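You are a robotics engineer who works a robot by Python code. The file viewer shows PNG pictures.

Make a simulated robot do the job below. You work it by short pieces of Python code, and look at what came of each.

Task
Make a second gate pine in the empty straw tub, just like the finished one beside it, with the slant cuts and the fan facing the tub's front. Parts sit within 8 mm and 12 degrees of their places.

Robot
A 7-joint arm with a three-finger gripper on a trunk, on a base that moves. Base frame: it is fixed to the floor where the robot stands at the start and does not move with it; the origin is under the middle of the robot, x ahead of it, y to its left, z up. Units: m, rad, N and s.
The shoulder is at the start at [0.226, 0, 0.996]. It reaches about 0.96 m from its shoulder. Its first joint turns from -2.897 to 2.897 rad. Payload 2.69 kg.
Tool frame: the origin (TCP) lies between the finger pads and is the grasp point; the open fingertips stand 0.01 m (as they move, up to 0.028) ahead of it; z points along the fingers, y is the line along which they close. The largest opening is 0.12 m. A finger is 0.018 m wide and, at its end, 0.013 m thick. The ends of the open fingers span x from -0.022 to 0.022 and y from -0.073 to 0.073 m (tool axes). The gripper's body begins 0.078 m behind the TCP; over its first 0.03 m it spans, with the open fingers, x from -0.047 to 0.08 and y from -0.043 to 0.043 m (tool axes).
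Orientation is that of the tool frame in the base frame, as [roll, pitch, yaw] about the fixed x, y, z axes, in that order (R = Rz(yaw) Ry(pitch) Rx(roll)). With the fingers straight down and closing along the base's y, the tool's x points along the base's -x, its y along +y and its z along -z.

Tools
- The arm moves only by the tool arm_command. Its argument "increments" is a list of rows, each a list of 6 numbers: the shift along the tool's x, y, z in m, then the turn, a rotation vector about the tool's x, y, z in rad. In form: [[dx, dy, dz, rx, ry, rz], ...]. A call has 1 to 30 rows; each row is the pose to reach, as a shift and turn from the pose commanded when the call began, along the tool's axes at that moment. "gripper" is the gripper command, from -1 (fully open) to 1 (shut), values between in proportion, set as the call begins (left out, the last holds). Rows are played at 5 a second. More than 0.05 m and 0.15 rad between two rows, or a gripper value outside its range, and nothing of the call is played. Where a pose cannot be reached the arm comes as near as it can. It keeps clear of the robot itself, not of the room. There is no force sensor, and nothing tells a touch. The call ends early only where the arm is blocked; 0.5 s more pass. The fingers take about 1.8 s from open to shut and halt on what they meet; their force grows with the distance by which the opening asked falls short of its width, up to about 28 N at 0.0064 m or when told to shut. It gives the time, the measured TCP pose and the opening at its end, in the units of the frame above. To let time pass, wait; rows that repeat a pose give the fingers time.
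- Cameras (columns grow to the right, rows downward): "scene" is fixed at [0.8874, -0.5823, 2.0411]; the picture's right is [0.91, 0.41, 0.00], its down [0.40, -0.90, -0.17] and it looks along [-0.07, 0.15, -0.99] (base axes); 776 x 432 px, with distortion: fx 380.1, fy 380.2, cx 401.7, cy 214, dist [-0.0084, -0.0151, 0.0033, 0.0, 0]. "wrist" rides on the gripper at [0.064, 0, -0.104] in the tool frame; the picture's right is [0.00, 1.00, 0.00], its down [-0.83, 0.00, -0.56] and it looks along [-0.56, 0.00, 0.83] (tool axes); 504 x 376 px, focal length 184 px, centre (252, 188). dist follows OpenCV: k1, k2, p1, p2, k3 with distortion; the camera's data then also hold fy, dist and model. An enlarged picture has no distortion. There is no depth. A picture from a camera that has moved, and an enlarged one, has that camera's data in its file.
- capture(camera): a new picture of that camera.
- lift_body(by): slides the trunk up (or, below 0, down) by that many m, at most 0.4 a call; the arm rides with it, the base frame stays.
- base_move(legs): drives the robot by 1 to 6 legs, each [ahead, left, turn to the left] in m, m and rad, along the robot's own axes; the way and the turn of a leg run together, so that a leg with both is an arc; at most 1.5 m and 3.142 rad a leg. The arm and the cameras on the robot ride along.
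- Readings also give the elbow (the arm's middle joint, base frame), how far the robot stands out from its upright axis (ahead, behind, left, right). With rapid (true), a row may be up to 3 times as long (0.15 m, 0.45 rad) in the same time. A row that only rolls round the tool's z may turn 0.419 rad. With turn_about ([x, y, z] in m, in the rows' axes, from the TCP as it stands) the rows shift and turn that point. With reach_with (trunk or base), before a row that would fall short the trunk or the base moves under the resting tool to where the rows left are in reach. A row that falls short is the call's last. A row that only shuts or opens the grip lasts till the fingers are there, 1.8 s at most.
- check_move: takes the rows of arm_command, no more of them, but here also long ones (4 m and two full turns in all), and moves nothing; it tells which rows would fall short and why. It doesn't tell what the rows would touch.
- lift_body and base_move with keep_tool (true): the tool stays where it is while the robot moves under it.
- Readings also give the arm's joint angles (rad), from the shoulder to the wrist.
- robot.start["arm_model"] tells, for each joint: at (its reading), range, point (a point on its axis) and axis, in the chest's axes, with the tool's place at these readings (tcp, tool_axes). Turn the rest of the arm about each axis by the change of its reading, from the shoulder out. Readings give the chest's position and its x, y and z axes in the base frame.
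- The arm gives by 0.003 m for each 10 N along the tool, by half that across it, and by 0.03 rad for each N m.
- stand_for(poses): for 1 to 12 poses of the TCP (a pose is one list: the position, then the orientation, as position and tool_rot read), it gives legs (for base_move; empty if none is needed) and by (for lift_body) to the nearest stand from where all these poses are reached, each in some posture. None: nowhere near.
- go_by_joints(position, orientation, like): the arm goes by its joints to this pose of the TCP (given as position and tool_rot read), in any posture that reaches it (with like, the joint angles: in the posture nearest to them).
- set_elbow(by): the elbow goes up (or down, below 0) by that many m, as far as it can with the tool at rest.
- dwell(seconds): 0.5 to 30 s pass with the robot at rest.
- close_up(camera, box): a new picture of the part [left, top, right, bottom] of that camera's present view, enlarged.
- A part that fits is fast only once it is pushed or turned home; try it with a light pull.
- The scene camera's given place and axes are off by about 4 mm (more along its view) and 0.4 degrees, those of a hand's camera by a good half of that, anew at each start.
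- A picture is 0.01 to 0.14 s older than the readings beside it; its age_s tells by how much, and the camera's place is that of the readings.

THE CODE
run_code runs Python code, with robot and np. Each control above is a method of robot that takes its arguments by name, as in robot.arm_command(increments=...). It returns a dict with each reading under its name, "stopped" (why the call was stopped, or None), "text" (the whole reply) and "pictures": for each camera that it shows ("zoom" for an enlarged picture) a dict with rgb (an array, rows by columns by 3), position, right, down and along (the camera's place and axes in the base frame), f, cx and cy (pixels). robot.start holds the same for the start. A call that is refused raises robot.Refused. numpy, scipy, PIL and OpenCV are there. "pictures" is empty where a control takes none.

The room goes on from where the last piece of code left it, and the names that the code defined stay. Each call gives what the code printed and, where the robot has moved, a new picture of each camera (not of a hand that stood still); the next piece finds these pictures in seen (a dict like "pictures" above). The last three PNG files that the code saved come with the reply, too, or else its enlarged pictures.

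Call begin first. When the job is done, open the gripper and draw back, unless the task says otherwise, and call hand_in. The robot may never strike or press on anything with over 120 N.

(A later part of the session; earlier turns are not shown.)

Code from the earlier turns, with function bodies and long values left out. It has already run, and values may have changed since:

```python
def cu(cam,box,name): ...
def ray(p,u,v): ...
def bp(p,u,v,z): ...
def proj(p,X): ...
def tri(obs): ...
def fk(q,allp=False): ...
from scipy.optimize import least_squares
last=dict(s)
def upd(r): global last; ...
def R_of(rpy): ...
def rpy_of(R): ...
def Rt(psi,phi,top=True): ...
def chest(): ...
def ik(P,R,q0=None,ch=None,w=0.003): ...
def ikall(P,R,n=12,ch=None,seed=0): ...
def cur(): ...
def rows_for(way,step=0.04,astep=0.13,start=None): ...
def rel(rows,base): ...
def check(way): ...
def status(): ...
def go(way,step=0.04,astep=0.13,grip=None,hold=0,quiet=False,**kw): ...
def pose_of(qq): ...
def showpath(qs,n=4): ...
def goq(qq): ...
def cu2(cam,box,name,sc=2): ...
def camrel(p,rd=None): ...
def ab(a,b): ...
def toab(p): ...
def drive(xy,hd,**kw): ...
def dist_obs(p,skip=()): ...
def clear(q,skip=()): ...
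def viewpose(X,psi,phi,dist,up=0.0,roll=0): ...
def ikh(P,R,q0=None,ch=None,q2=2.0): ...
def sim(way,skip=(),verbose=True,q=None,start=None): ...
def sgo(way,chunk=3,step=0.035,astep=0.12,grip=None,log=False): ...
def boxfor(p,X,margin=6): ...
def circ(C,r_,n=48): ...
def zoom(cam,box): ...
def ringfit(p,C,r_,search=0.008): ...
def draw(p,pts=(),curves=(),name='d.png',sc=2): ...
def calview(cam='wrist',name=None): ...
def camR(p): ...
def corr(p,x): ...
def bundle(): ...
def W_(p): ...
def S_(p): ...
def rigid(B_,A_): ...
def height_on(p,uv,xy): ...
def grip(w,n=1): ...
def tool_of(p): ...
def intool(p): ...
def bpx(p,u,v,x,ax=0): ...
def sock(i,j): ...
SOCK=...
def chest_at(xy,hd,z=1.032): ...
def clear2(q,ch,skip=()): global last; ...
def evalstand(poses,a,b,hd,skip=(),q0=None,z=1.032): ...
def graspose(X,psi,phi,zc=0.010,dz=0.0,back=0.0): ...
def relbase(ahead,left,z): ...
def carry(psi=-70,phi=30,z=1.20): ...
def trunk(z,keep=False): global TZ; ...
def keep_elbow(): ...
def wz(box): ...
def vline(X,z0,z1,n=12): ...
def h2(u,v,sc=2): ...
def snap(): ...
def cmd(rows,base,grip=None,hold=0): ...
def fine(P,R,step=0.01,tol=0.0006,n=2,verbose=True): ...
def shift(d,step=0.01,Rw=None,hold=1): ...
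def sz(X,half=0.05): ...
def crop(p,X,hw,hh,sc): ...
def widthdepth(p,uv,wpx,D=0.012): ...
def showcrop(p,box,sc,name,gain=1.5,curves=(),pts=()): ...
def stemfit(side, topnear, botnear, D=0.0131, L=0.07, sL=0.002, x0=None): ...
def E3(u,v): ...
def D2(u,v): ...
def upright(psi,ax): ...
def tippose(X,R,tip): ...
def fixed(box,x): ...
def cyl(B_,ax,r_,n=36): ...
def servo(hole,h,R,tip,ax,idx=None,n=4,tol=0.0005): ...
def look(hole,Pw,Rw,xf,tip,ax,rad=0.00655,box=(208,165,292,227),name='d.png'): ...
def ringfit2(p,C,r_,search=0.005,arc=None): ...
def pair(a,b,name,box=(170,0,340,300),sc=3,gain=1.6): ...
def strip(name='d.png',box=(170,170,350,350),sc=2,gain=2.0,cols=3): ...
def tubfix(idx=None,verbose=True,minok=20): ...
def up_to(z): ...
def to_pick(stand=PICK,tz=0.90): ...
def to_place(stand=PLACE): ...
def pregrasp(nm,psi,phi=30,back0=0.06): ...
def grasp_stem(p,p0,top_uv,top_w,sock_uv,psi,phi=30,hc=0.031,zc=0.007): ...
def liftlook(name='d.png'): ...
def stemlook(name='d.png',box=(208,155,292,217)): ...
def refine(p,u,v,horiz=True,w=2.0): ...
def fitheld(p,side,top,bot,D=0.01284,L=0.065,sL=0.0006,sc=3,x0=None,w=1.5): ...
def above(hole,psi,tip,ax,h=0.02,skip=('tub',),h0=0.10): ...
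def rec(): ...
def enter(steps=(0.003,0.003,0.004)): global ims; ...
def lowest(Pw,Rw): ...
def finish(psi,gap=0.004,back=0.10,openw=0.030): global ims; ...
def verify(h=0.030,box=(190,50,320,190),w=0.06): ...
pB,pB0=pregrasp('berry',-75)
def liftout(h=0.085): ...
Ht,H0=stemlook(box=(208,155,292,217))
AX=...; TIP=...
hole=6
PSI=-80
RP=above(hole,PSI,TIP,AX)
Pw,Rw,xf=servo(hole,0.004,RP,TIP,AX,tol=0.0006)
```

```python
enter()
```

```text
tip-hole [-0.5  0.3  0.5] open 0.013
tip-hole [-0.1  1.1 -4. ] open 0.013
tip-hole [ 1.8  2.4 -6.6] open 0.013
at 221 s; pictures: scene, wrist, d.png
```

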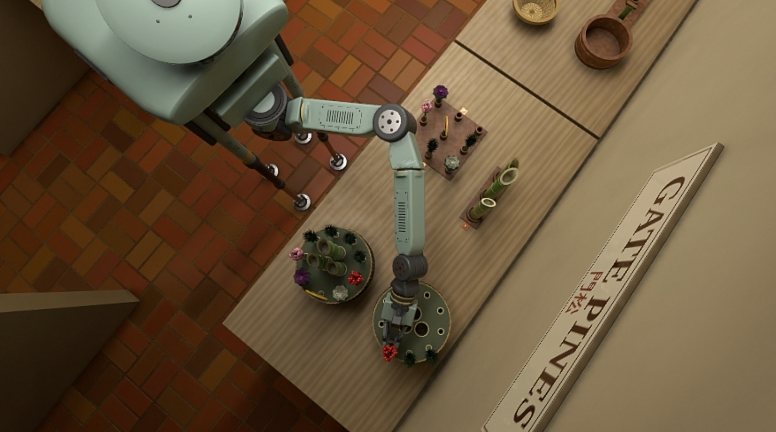

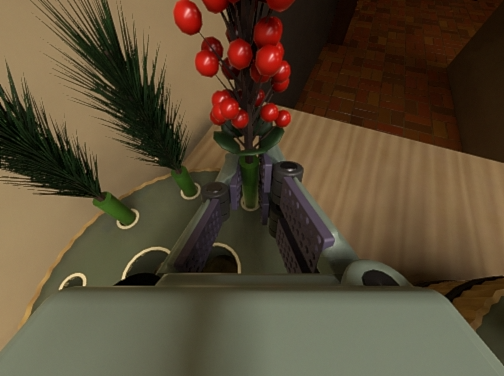

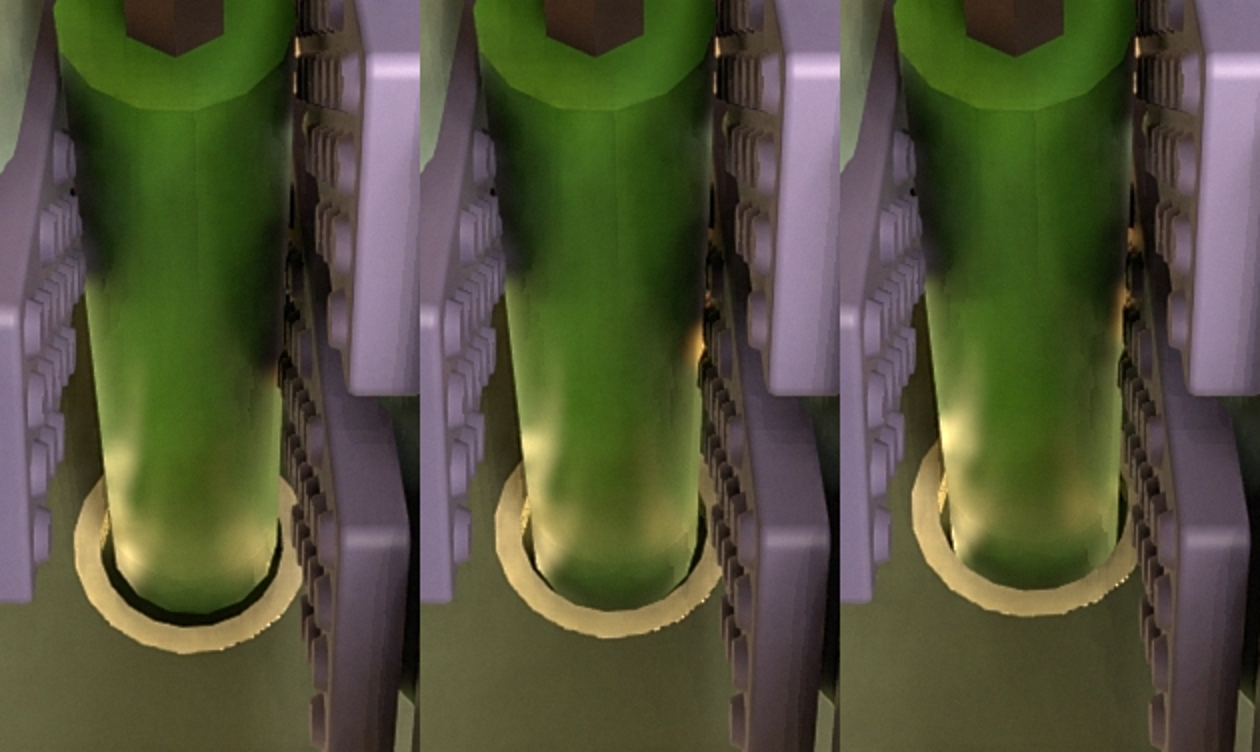

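```python
finish(PSI,gap=0.003);verify()
```

```text
down 0.0129
tip-hole [ -0.7   0.2 -14.7] open 0.013
tip-hole [  0.3   1.  -19.5] open 0.013
tip-hole [  0.4   1.2 -19.7] open 0.0303
rings [(0, 49, 8.18), (2, 72, 8.22), (3, 72, 8.22), (7, 62, 8.19), (8, 47, 8.2), (9, 49, 19.6), (10, 59, 19.63), (11, 24, 19.59)] corr [0.8 0.  0.1] res 1.0
at 228 s; pictures: scene, wrist, e.png, d.png
```

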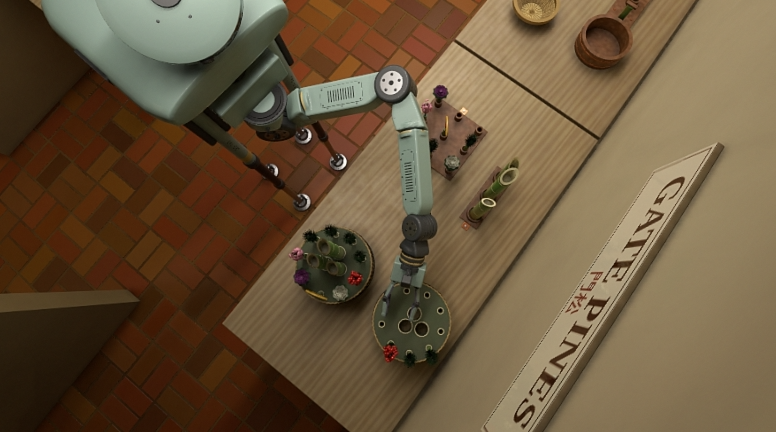

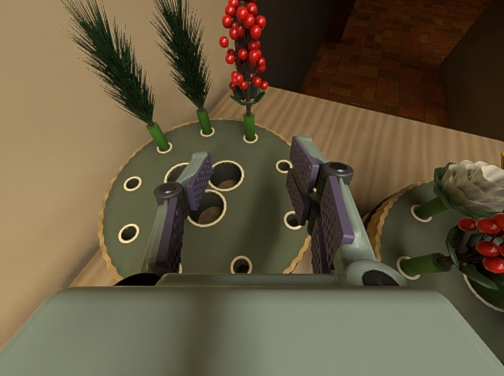

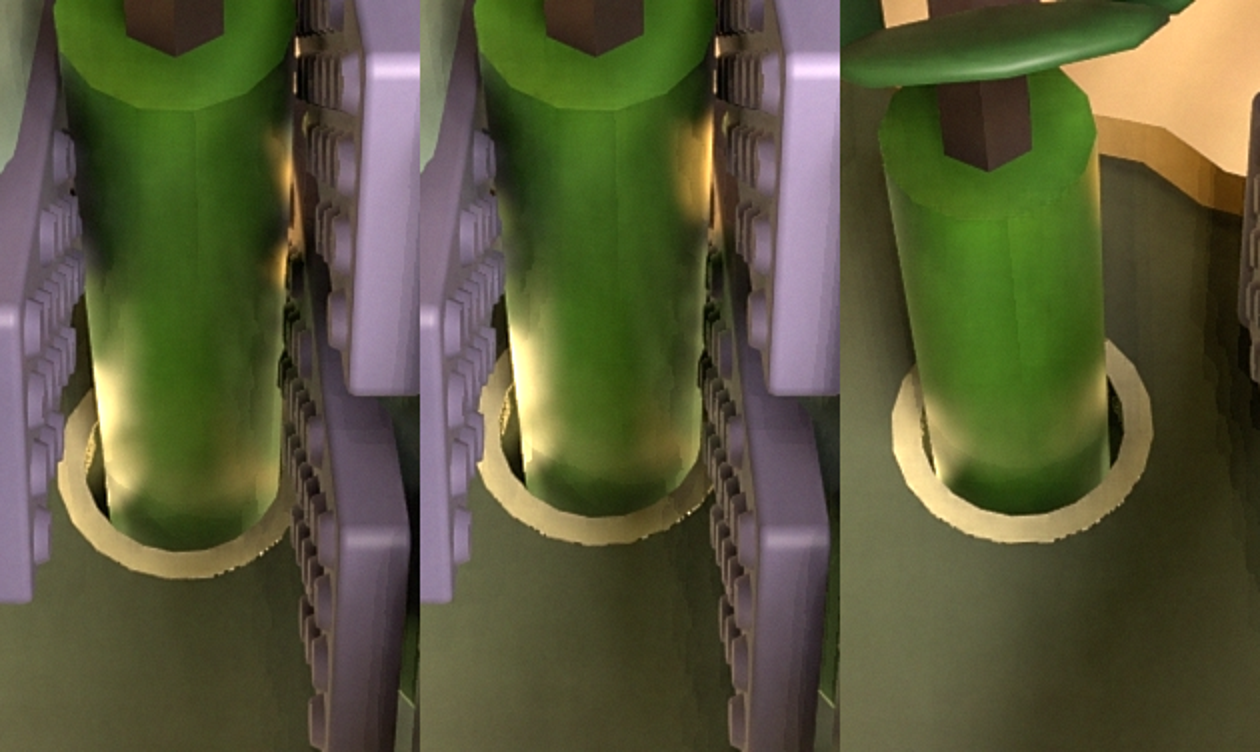

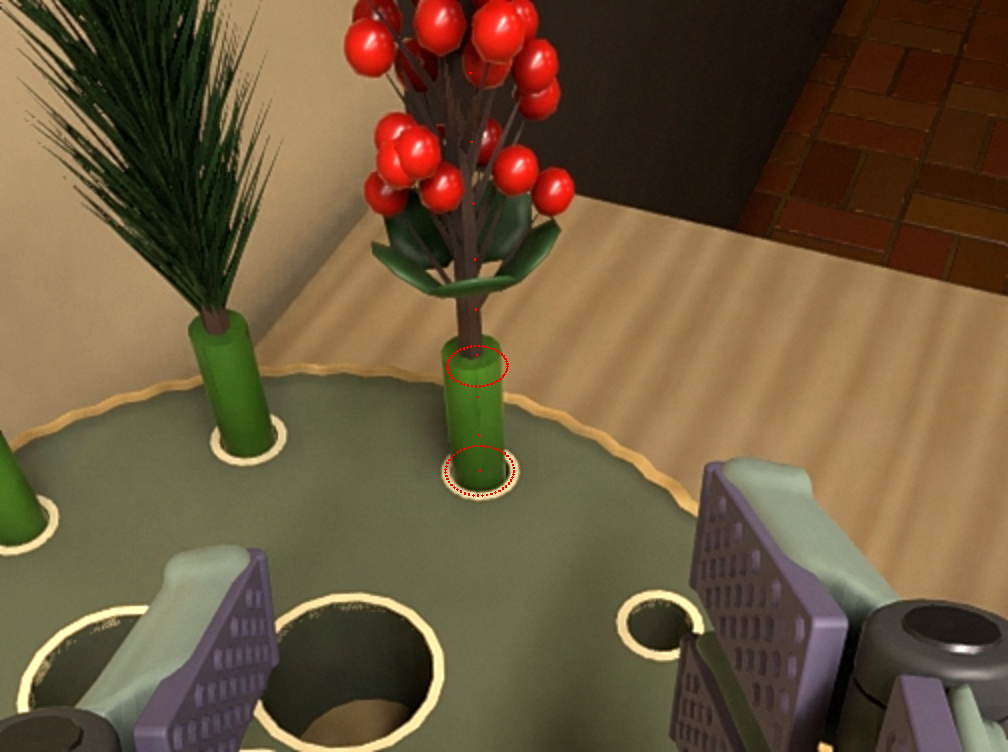

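```python
grip(0.035);to_pick()
pB,pB0=pregrasp('pineB',-75)
```

```text
base [0.1509, 0.4091, -0.241] [0.0505 0.4331] None
t 238.9 P [0.8737 0.0729 1.2006] rpy [ 3.137 -1.054 -1.186] open 0.0349 
 q [-1.08   2.166  1.274  1.721  0.698  0.691  0.26 ] elbow [0.5902, 0.5492, 1.2422] chest [0.271, 0.3774, 1.0303] stopped None
sim: err 0.0 clear (np.float64(0.08), 'hand', 'table') q [-0.62  2.    1.72  1.68  0.94  0.35  0.24] elbow [0.69 0.44 1.04]
t 249.5 P [ 0.8915 -0.0783  0.875 ] rpy [-3.132 -1.045 -1.313] open 0.0349 
 q [-0.616  2.021  1.745  1.682  0.918  0.328  0.25 ] elbow [0.6832, 0.4416, 1.0512] chest [0.2716, 0.3773, 0.9006] stopped None
at 250 s; pictures: scene, wrist, d.png
```

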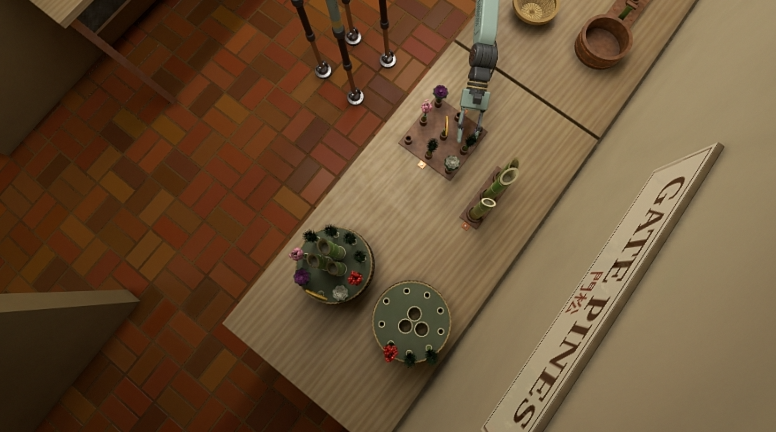

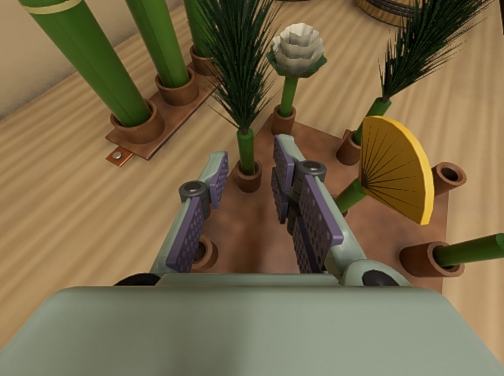

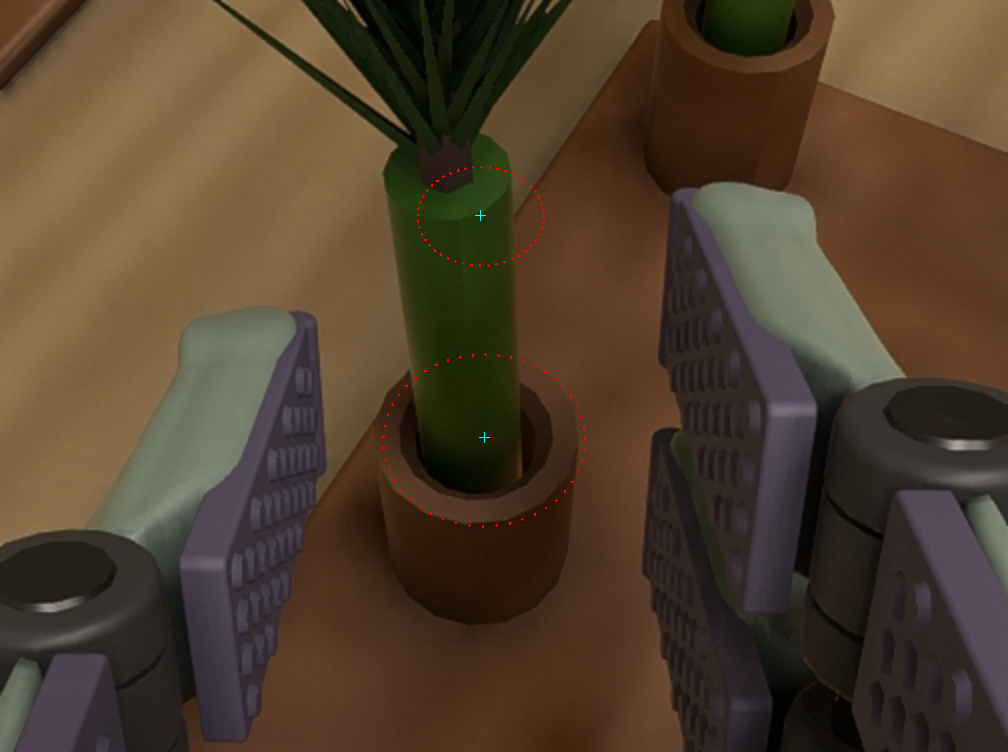

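```python
wFanBack=W_(seen['wrist'])
grasp_stem(pB,pB0,(448,175),128,(476,436),-75,hc=0.030)
liftout();Ht,H0=stemlook(box=(208,155,292,217))
```

```text
top [ 0.9065 -0.1139  0.8786] sock [ 0.9037 -0.1123  0.8335] lean mm [ 2.7 -1.6 45.1]
opening 0.0137
opening 0.0137
at 256 s; pictures: scene, wrist, d.png
```

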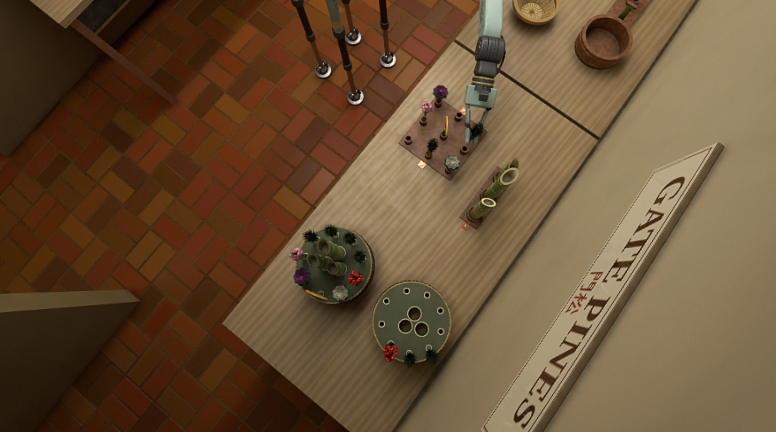

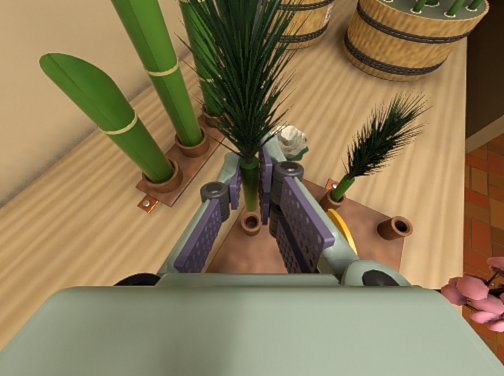

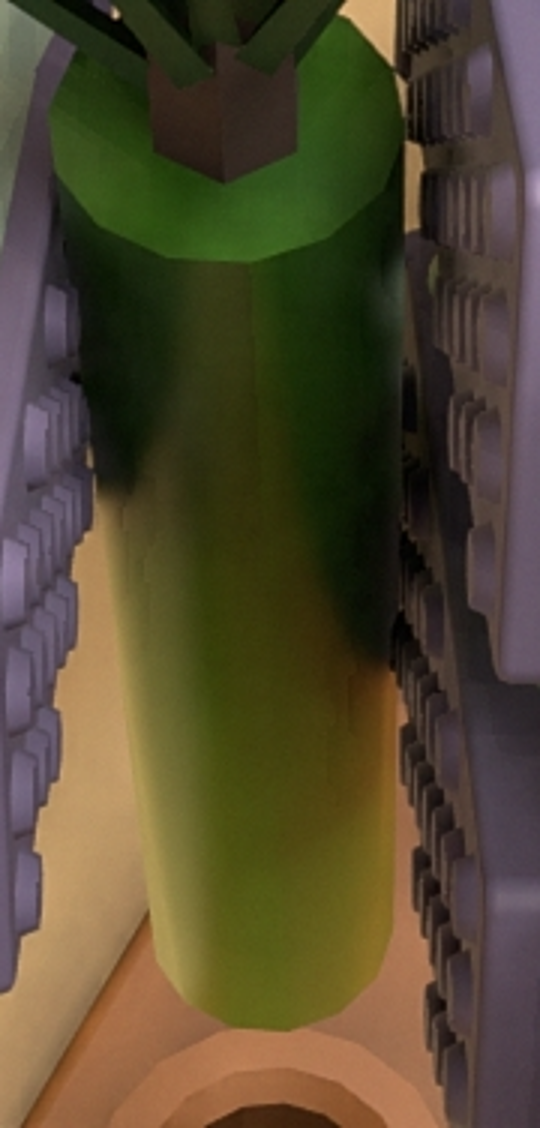

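```python
TIP,AX=fitheld(Ht,[(48,118),(110,560),(133,760),(151,920),(404,190),(395,720),(392,900)],[(215,262),(135,243),(292,252)],[(265,1030),(200,1015),(335,1012)])
to_place();hole=3;PSI=-62
RP=above(hole,PSI,TIP,AX)
Pw,Rw,xf=servo(hole,0.012,RP,TIP,AX,n=1)
Pw,Rw,xf=servo(hole,0.004,RP,TIP,AX,tol=0.0006)
look(hole,Pw,Rw,xf,TIP,AX,0.0064)
```

```text
top [ 0.0115 -0.0007  0.0026] bottom [-0.0478  0.0013  0.0291] L 0.065 pitch for upright 24.1 side tilt -1.8 res [ 0.   0.9 -1.6  0.   0.3  0.   0.2 -0.2  0.1  0.1 -0.2 -0.6  1.2 -0.3]
base [0.1615, -0.2728, -0.236] [ 0.2211 -0.2272] None
t 267.1 P [ 0.8808 -0.6066  1.2027] rpy [-3.135 -1.049 -1.222] open 0.0137 
 q [-0.948  1.888  1.077  1.716  1.112  0.935  0.044] elbow [0.6583, -0.1274, 1.1622] chest [0.2835, -0.2998, 1.0336] stopped None
sim: err 0.0 clear (np.float64(0.087), 'cam', 'wall') q [-0.65  1.98  1.92  1.45  0.33  0.22  0.87] elbow [ 0.7  -0.22  1.16]
t 272.9 P [ 1.0492 -0.6649  0.9865] rpy [-3.06  -1.149 -1.156] open 0.0137 
 q [-0.677  1.895  1.819  1.45   0.737  0.258  0.552] elbow [0.7075, -0.2087, 1.1388] chest [0.2843, -0.3005, 1.0335] stopped None
rings [(3, 44, 8.22)] corr [-0.2 -0.4  0.9] res 0.3  tip err mm [0.9 0.2 7.1] axis [-0.0033 -0.0004  1.    ]
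rings [(3, 46, 8.13)] corr [ 0.3 -1.2 -0.2] res 0.2  tip err mm [-0.3 -0.5  0.7] axis [-0.0029 -0.0009  1.    ]
rings [(3, 46, 8.13)] corr [ 0.3 -1.2 -0.3] res 0.2  tip err mm [-0.3 -0.4  8.8] axis [-0.0029 -0.0009  1.    ]
rings [(3, 39, 8.17)] corr [ 0.  -1.   0.3] res 0.1  tip err mm [-1.5 -0.9 -0.5] axis [-0.0018 -0.0046  1.    ]
rings [(3, 26, 8.17)] corr [-0.4 -1.3  0.3] res 0.1  tip err mm [ 0.4  0.1 -0.2] axis [-0.0018 -0.0006  1.    ]
at 275 s; pictures: scene, wrist, d.png
```

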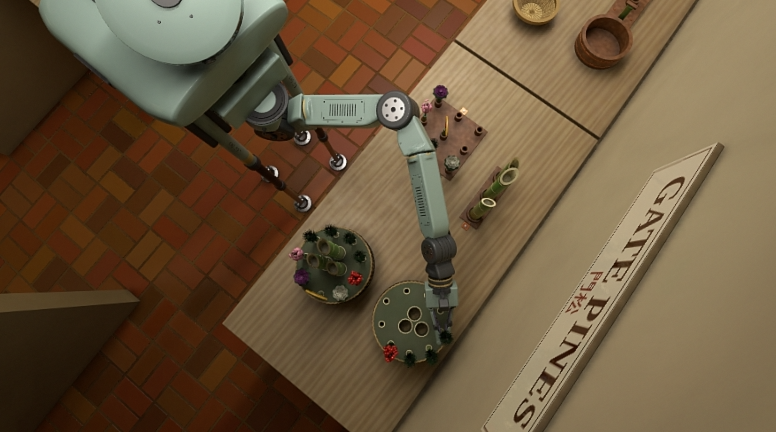

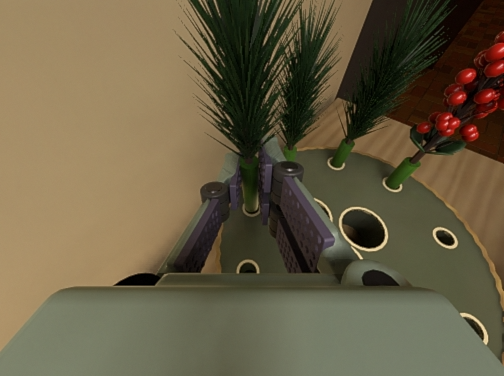

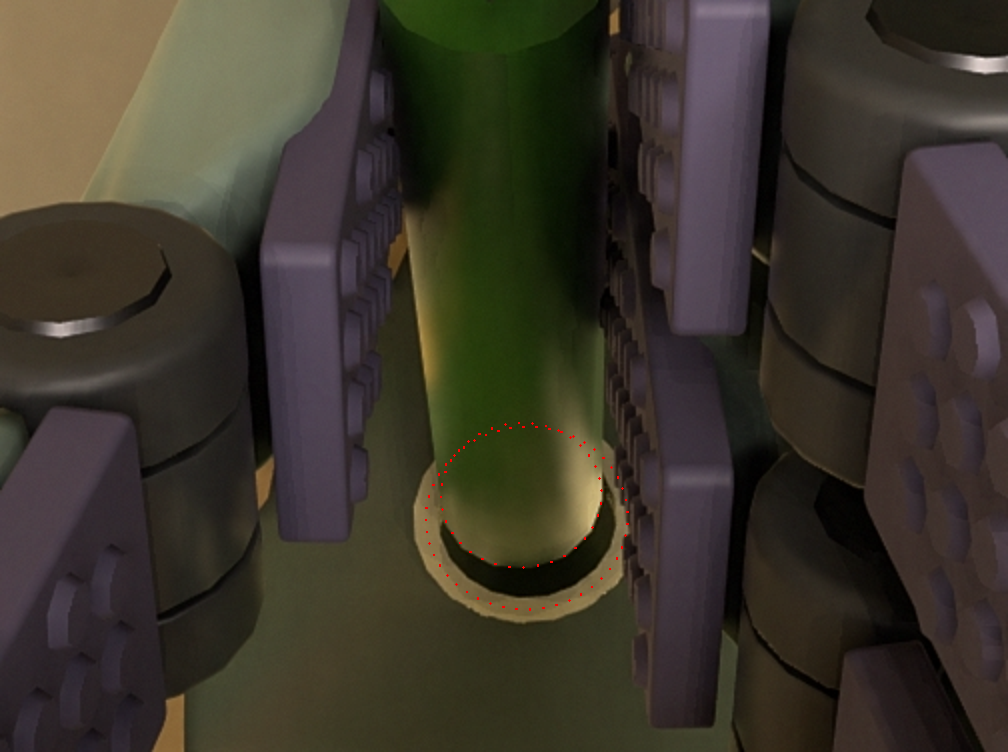

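```python
enter()
```

```text
tip-hole [-1.1  0.5 -0.5] open 0.0137
tip-hole [-0.5  1.1 -2.4] open 0.0137
tip-hole [-1.   1.4 -5.8] open 0.0137
at 276 s; pictures: scene, wrist, d.png
```

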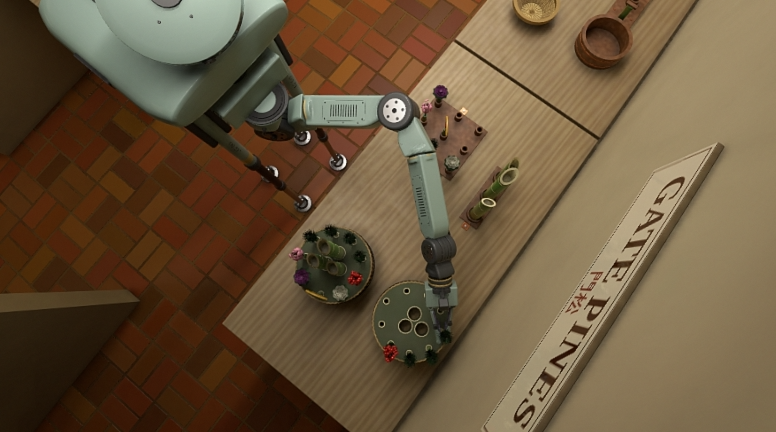

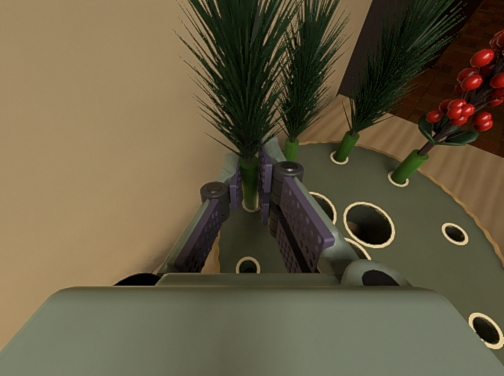

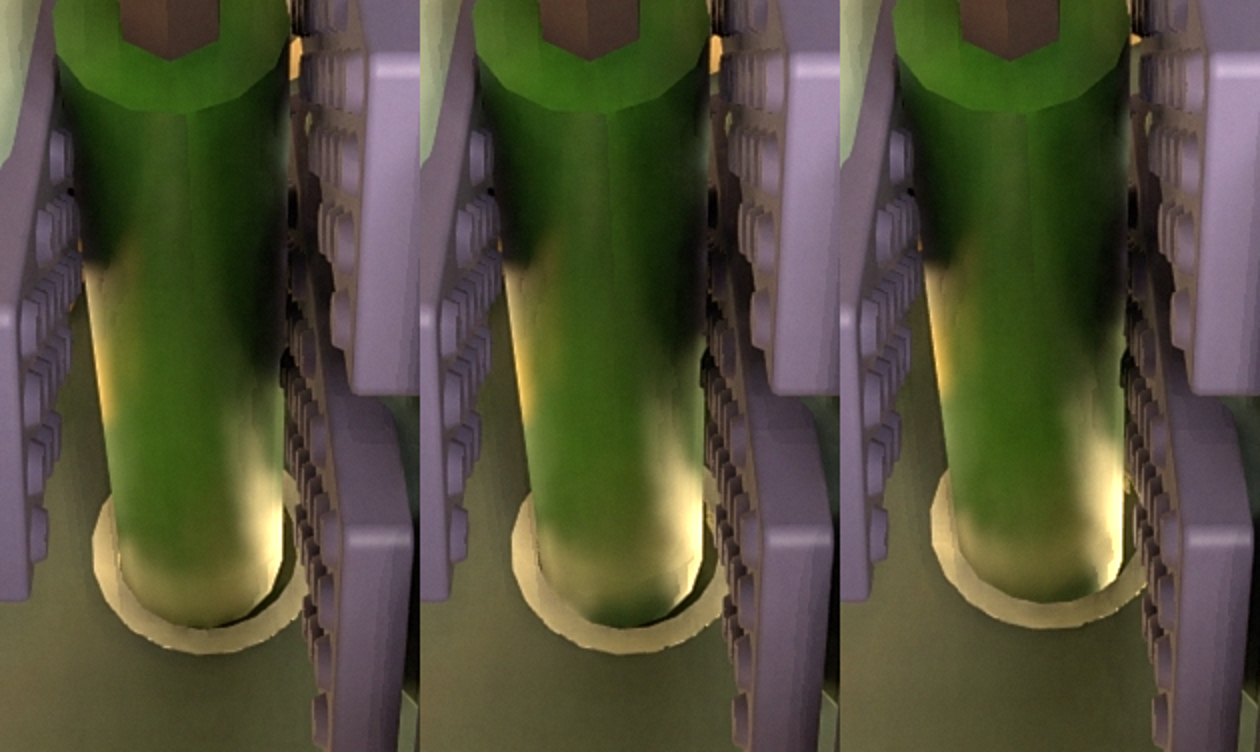

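```python
finish(PSI,gap=0.003);verify()
```

```text
down 0.0166
tip-hole [  0.4   1.5 -15.7] open 0.0137
tip-hole [  0.2   1.3 -20.7] open 0.0137
tip-hole [ -0.8   1.8 -21.8] open 0.0303
rings [(1, 72, 8.18), (2, 72, 8.17), (7, 72, 8.16), (8, 72, 8.18), (10, 51, 19.54), (11, 39, 19.59)] corr [ 0.2 -0.1 -0.4] res 0.5
at 284 s; pictures: scene, wrist, e.png, d.png
```

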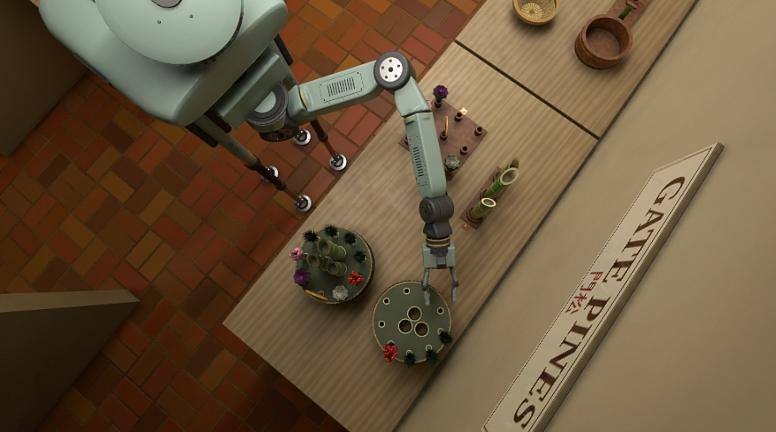

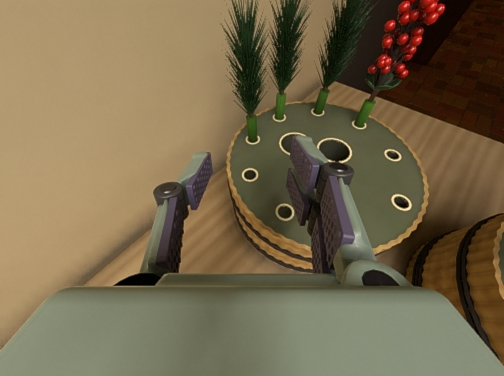

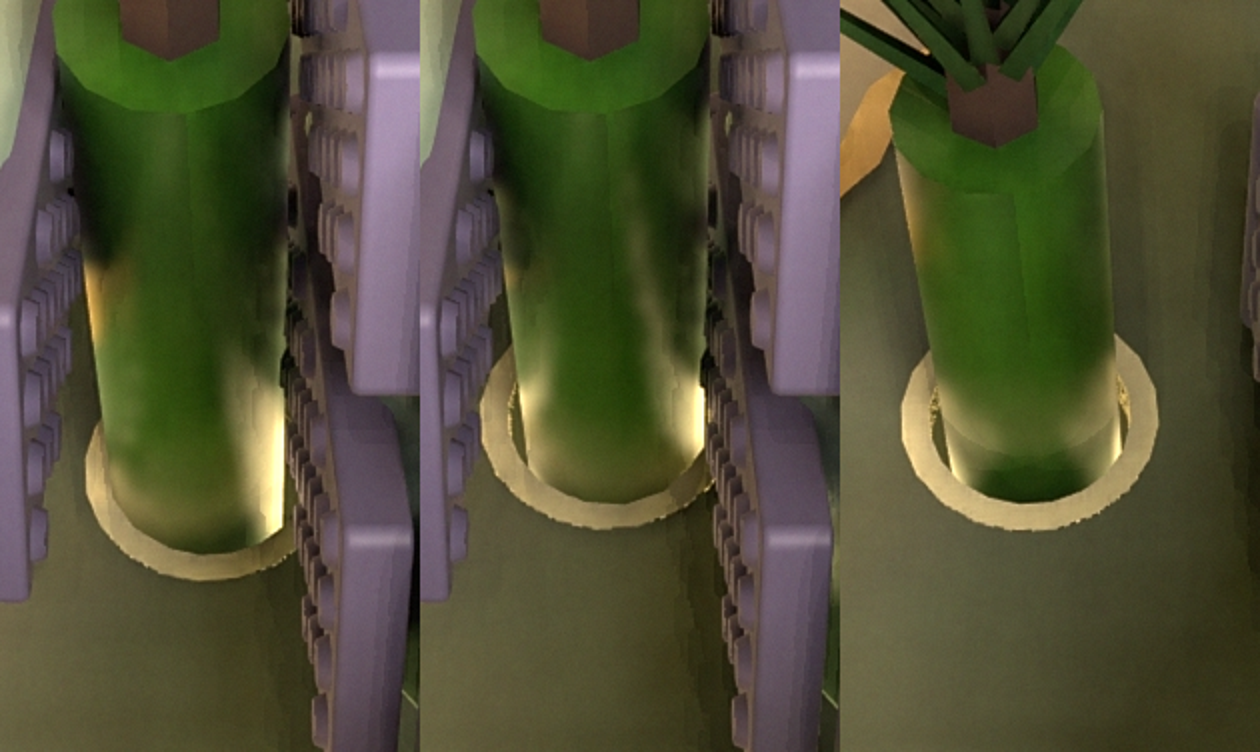

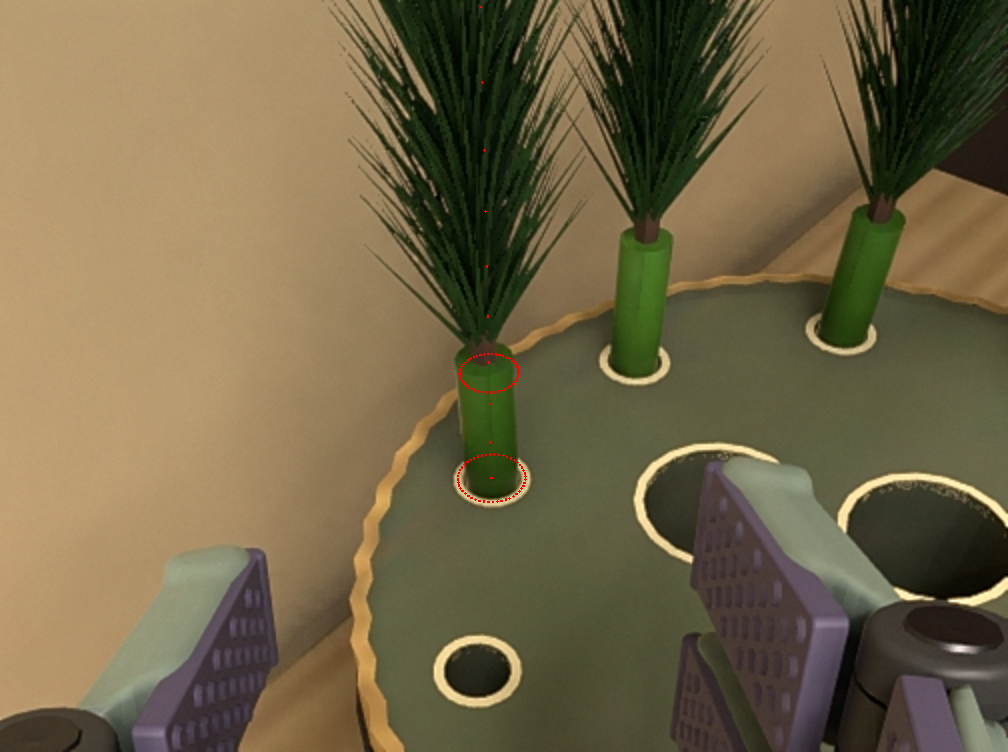

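```python
grip(0.07);to_pick()
X=SOCK['white']+[0.003,-0.002,0.058]
way=[graspose(X,-98,18,back=0.07,dz=0.18),graspose(X,-98,18,back=0.07,dz=0.005)]
q,e,w=sim(way,skip=('rack',));assert e<0.002 and w[0]>0.01
sgo(way);status()
pB,pB0=wz([195,80,310,185]);Xs=SOCK['white']
draw(pB,[Xs,Xs+[0,0,0.044]],[circ(Xs,0.013),circ(Xs+[0,0,0.058],0.025)],'d.png')
```

```text
base [0.1489, 0.3787, -0.246] [0.0557 0.4031] None
t 295.3 P [0.8693 0.0323 1.2013] rpy [ 3.132 -1.046 -1.224] open 0.0702 
 q [-1.038  2.124  1.264  1.7    0.737  0.737  0.262] elbow [0.6022, 0.5163, 1.2297] chest [0.2719, 0.3487, 1.033] stopped None
sim: err 0.0 clear (np.float64(0.082), 'hand', 'table') q [-0.5   1.99  1.93  1.35 -0.28  0.73  1.56] elbow [0.7  0.38 1.04]
t 304.6 P [ 0.8978 -0.1191  0.9027] rpy [ 3.138 -1.252 -1.703] open 0.0702 
 q [-0.527  1.936  1.834  1.353 -0.119  0.714  1.449] elbow [0.7052, 0.3832, 1.0188] chest [0.2728, 0.3483, 0.8974] stopped None
at 305 s; pictures: scene, wrist, d.png
```

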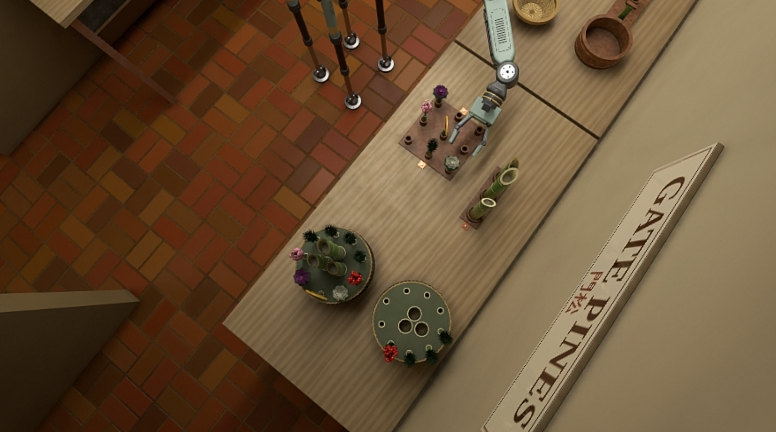

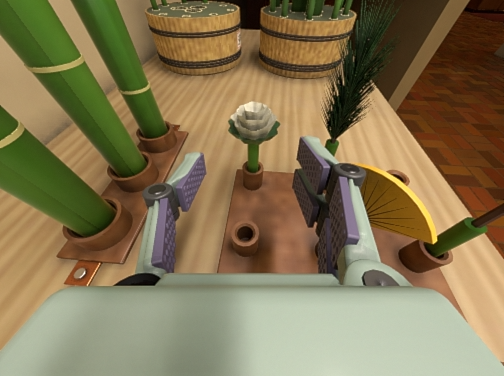

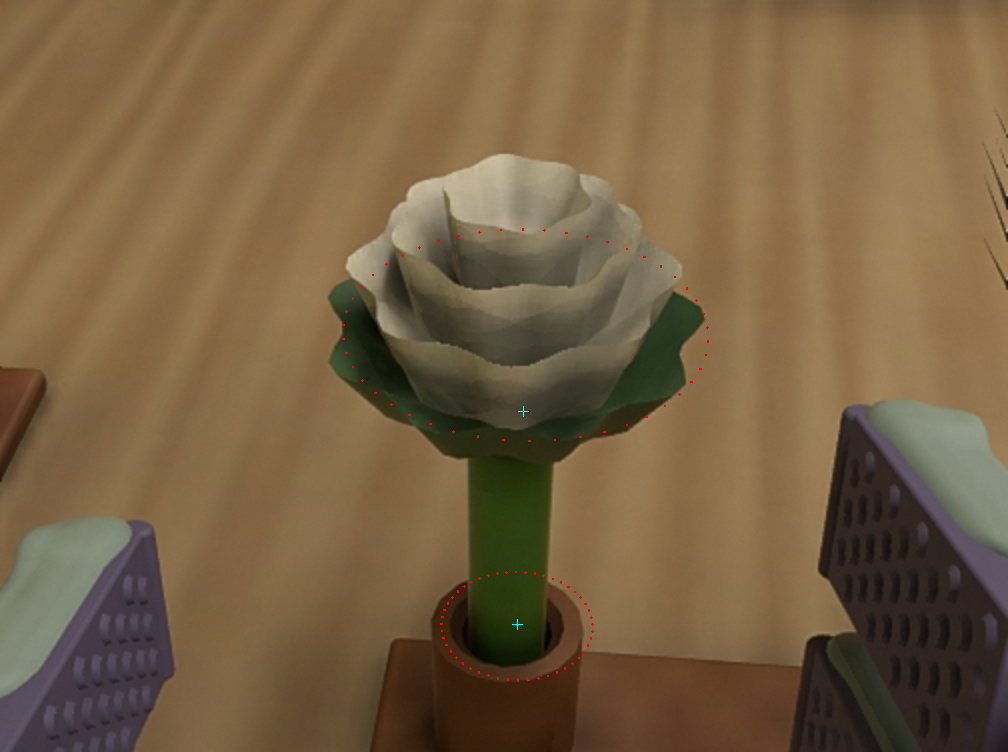

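```python
Sk=bp(pB,*h2(507,626),0.8335);print(Sk)
Hc=bp(pB,*h2(516,335),0.892);print(Hc,Hc-Sk)
Xg=np.r_[Sk[:2]+[0.0005,-0.002],0.894]
o,d=ray(pB,*h2(514,335));t_=(Xg[:2]-o[:2])@d[:2]/(d[:2]@d[:2]);Xg[:2]=(o+t_*d)[:2];print(Xg,(o+t_*d)[2])
base=tool_of(pB0);PG=graspose(Xg,-98,18,zc=0.003)
grip(0.064)
cmd(rows_for([PG],0.012,0.05,base),base,hold=1)
for w_ in (0.054,0.048,0.044,0.040,0.036,0.032,0.028):
    grip(w_,2);print(w_,last['opening'])
    if last['opening']-w_>0.004:break
p,p0=wz([180,110,325,250]);draw(p,name='d.png')
```

```text
[ 0.8846 -0.1943  0.8335]
[ 0.8845 -0.1919  0.892 ] [-0.      0.0024  0.0585]
[ 0.8841 -0.1961  0.894 ] 0.8891711521909226
0.054 0.0544
0.048 0.0486
0.044 0.0472
0.04 0.047
at 311 s; pictures: scene, wrist, d.png
```

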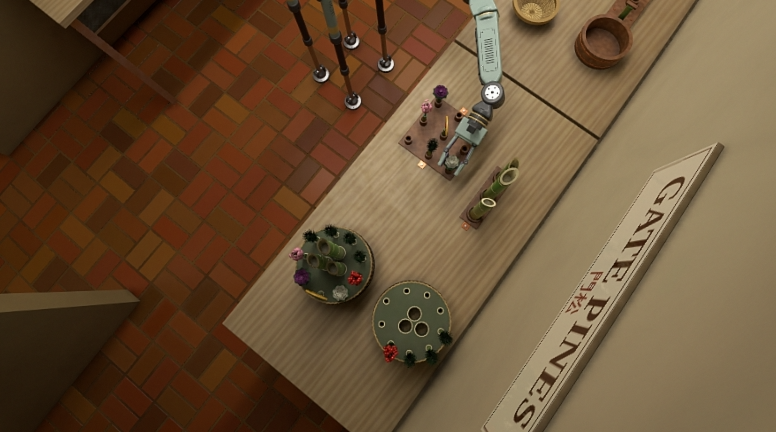

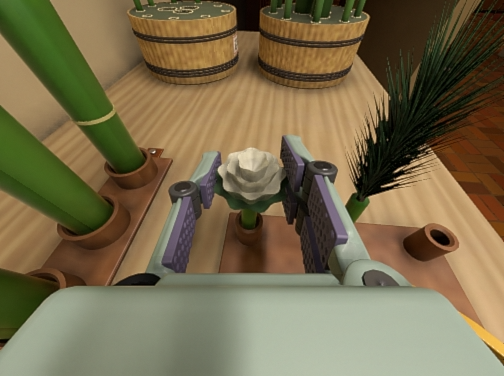

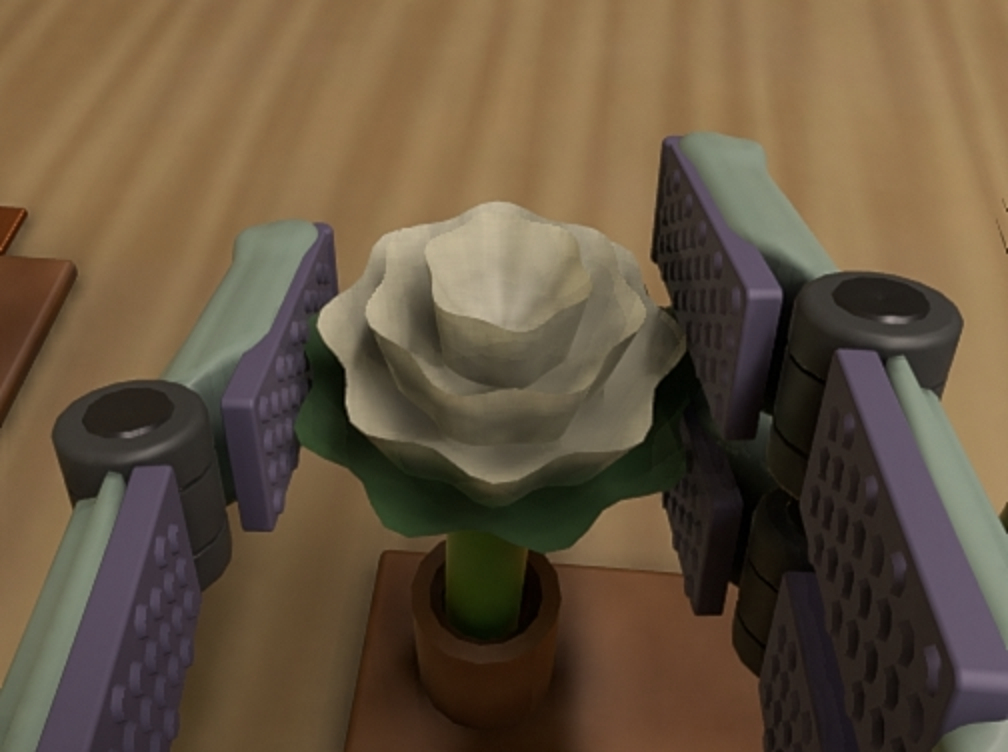

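```python
pc_before=p0
liftout(0.07)
p0=zoom('wrist',[180,110,325,250]);draw(p0,name='e.png')
Ht,H0=stemlook(box=(208,185,292,247))
```

```text
opening 0.0466
at 313 s; pictures: scene, wrist, e.png, d.png
```

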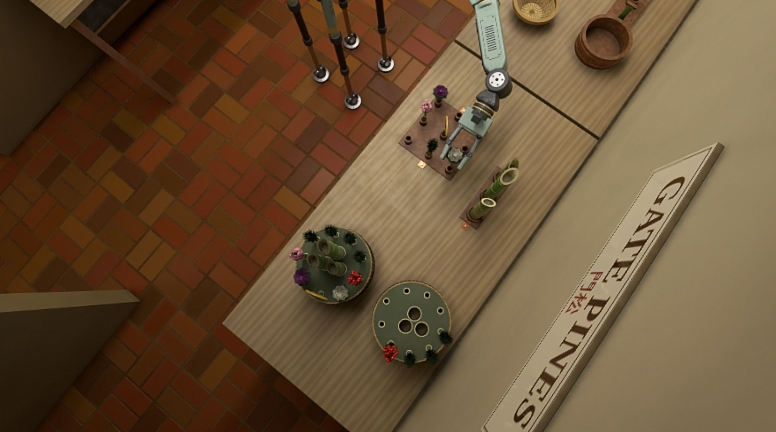

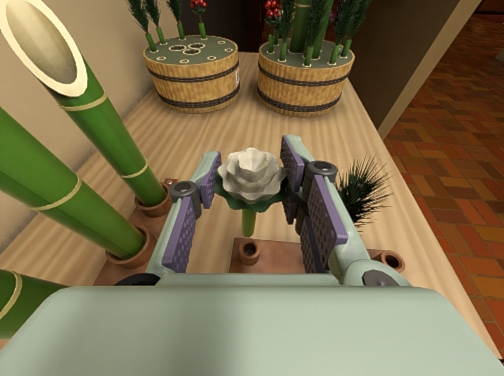

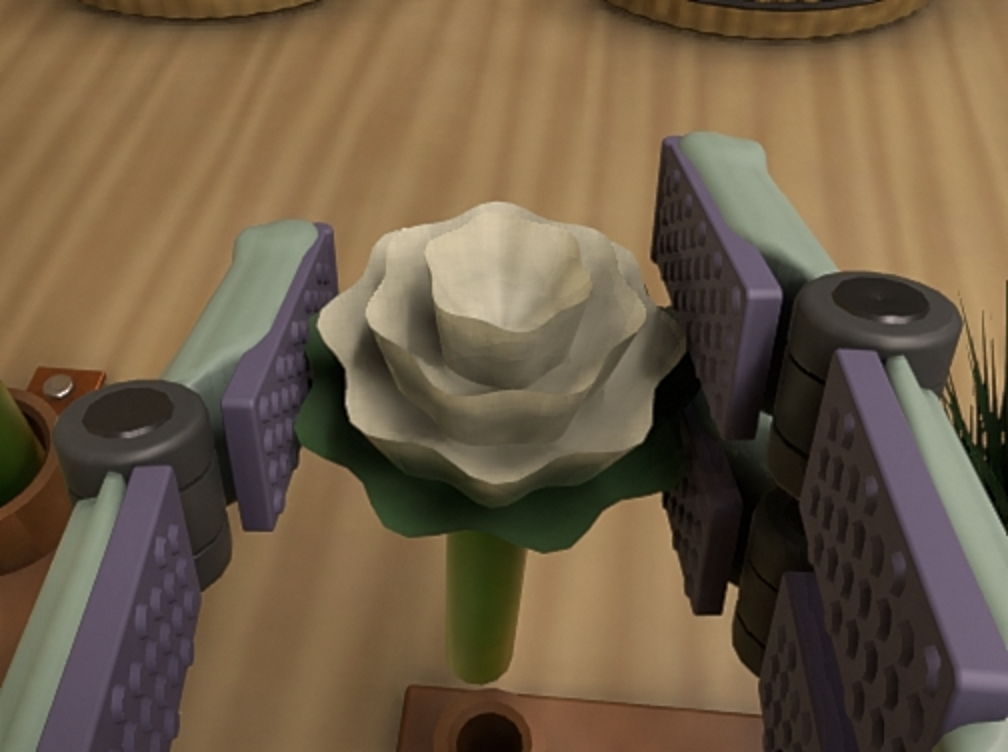

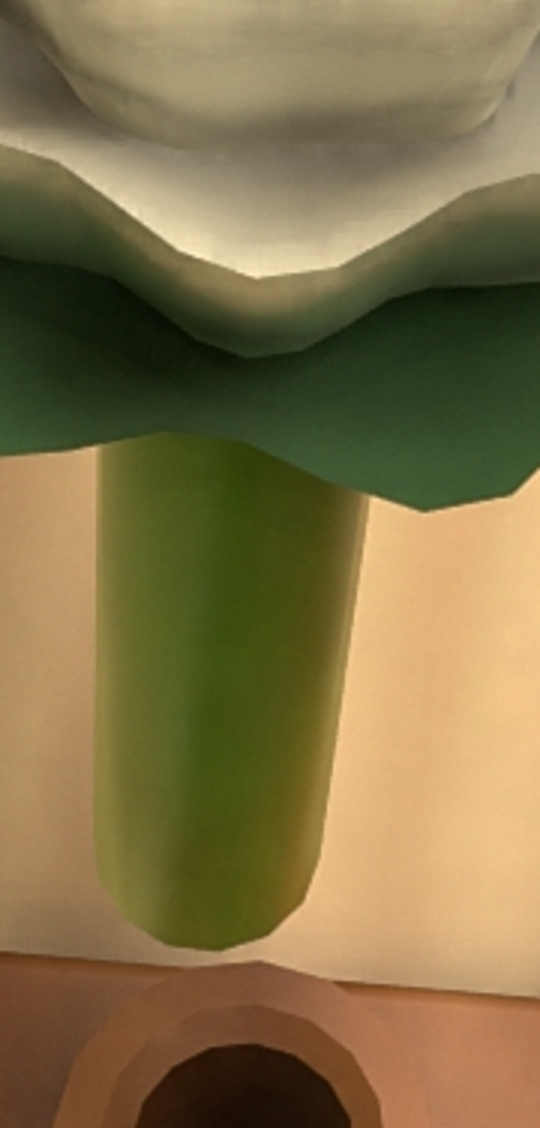

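```python
def stemfit2(p,side,bot,extra=(),D=0.01284,sc=3,x0=(-0.075,0,0.025,0.3,0),w=1.5):
    sd=[refine(p,*h2(u,v,sc),True,w) for u,v in side];bt=[refine(p,*h2(u,v,sc),False,w) for u,v in bot]
    def axof(x): return np.array([np.cos(x[3])*np.cos(x[4]),np.sin(x[4]),-np.sin(x[3])*np.cos(x[4])])
    def f(x):
        B_=x[:3];ax=axof(x);res=[]
        for u,v in sd:
            o,d=ray(p,u,v);n=np.cross(d,ax);n/=np.linalg.norm(n);res.append((abs((B_-o)@n)-D/2)/0.00005)
        for u,v in bt:
            o,d=ray(p,u,v);X=o+d*((B_-o)@ax)/(d@ax);res.append((np.linalg.norm(X-B_)-D/2)/0.00015)
        for fn in extra: res+=list(np.atleast_1d(fn(B_,ax)))
        return np.array(res)
    o=least_squares(f,x0,x_scale=[0.001]*3+[0.01]*2);B_=o.x[:3];ax=axof(o.x)
    print('bottom',B_,'pitch',np.degrees(o.x[3]).round(1),'side',np.degrees(o.x[4]).round(1),'res',o.fun.round(1))
    return B_,ax
side=[(98,470),(97,580),(95,700),(94,830),(367,510),(353,620),(340,720),(324,830)];bot=[(200,948),(140,930),(268,935)]
TIP,AX=stemfit2(Ht,side,bot)
print('head centre (80mm up)',TIP+0.08*AX)
Gb=intool(pc_before);print('socket in tool',widthdepth(Gb,h2(486,600),148/2,0.026),'axis pt',TIP+0.021*AX)
Pw,Rw=tool_of(pc_before);print(Rw.T@(Sk-Pw))
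Ge=intool(p0);draw(Ge,[TIP+AX*h for h in (0.065,0.08,0.09,0.1)],[cyl(TIP+AX*0.079,AX,0.025),cyl(TIP,AX,0.0064)],'d.png')
```

```text
bottom [-0.0766 -0.0022  0.0234] pitch 18.6 side 2.3 res [-0.2  0.2  0.3 -0.2  0.   0.  -0.1 -0.  -0.1 -0.2  0.4]
head centre (80mm up) [-0.0008  0.0011 -0.0021]
socket in tool [-0.0588 -0.0009  0.0191] axis pt [-0.0567 -0.0013  0.0167]
[-0.057  -0.0005  0.0198]
at 313 s; pictures: d.png
```

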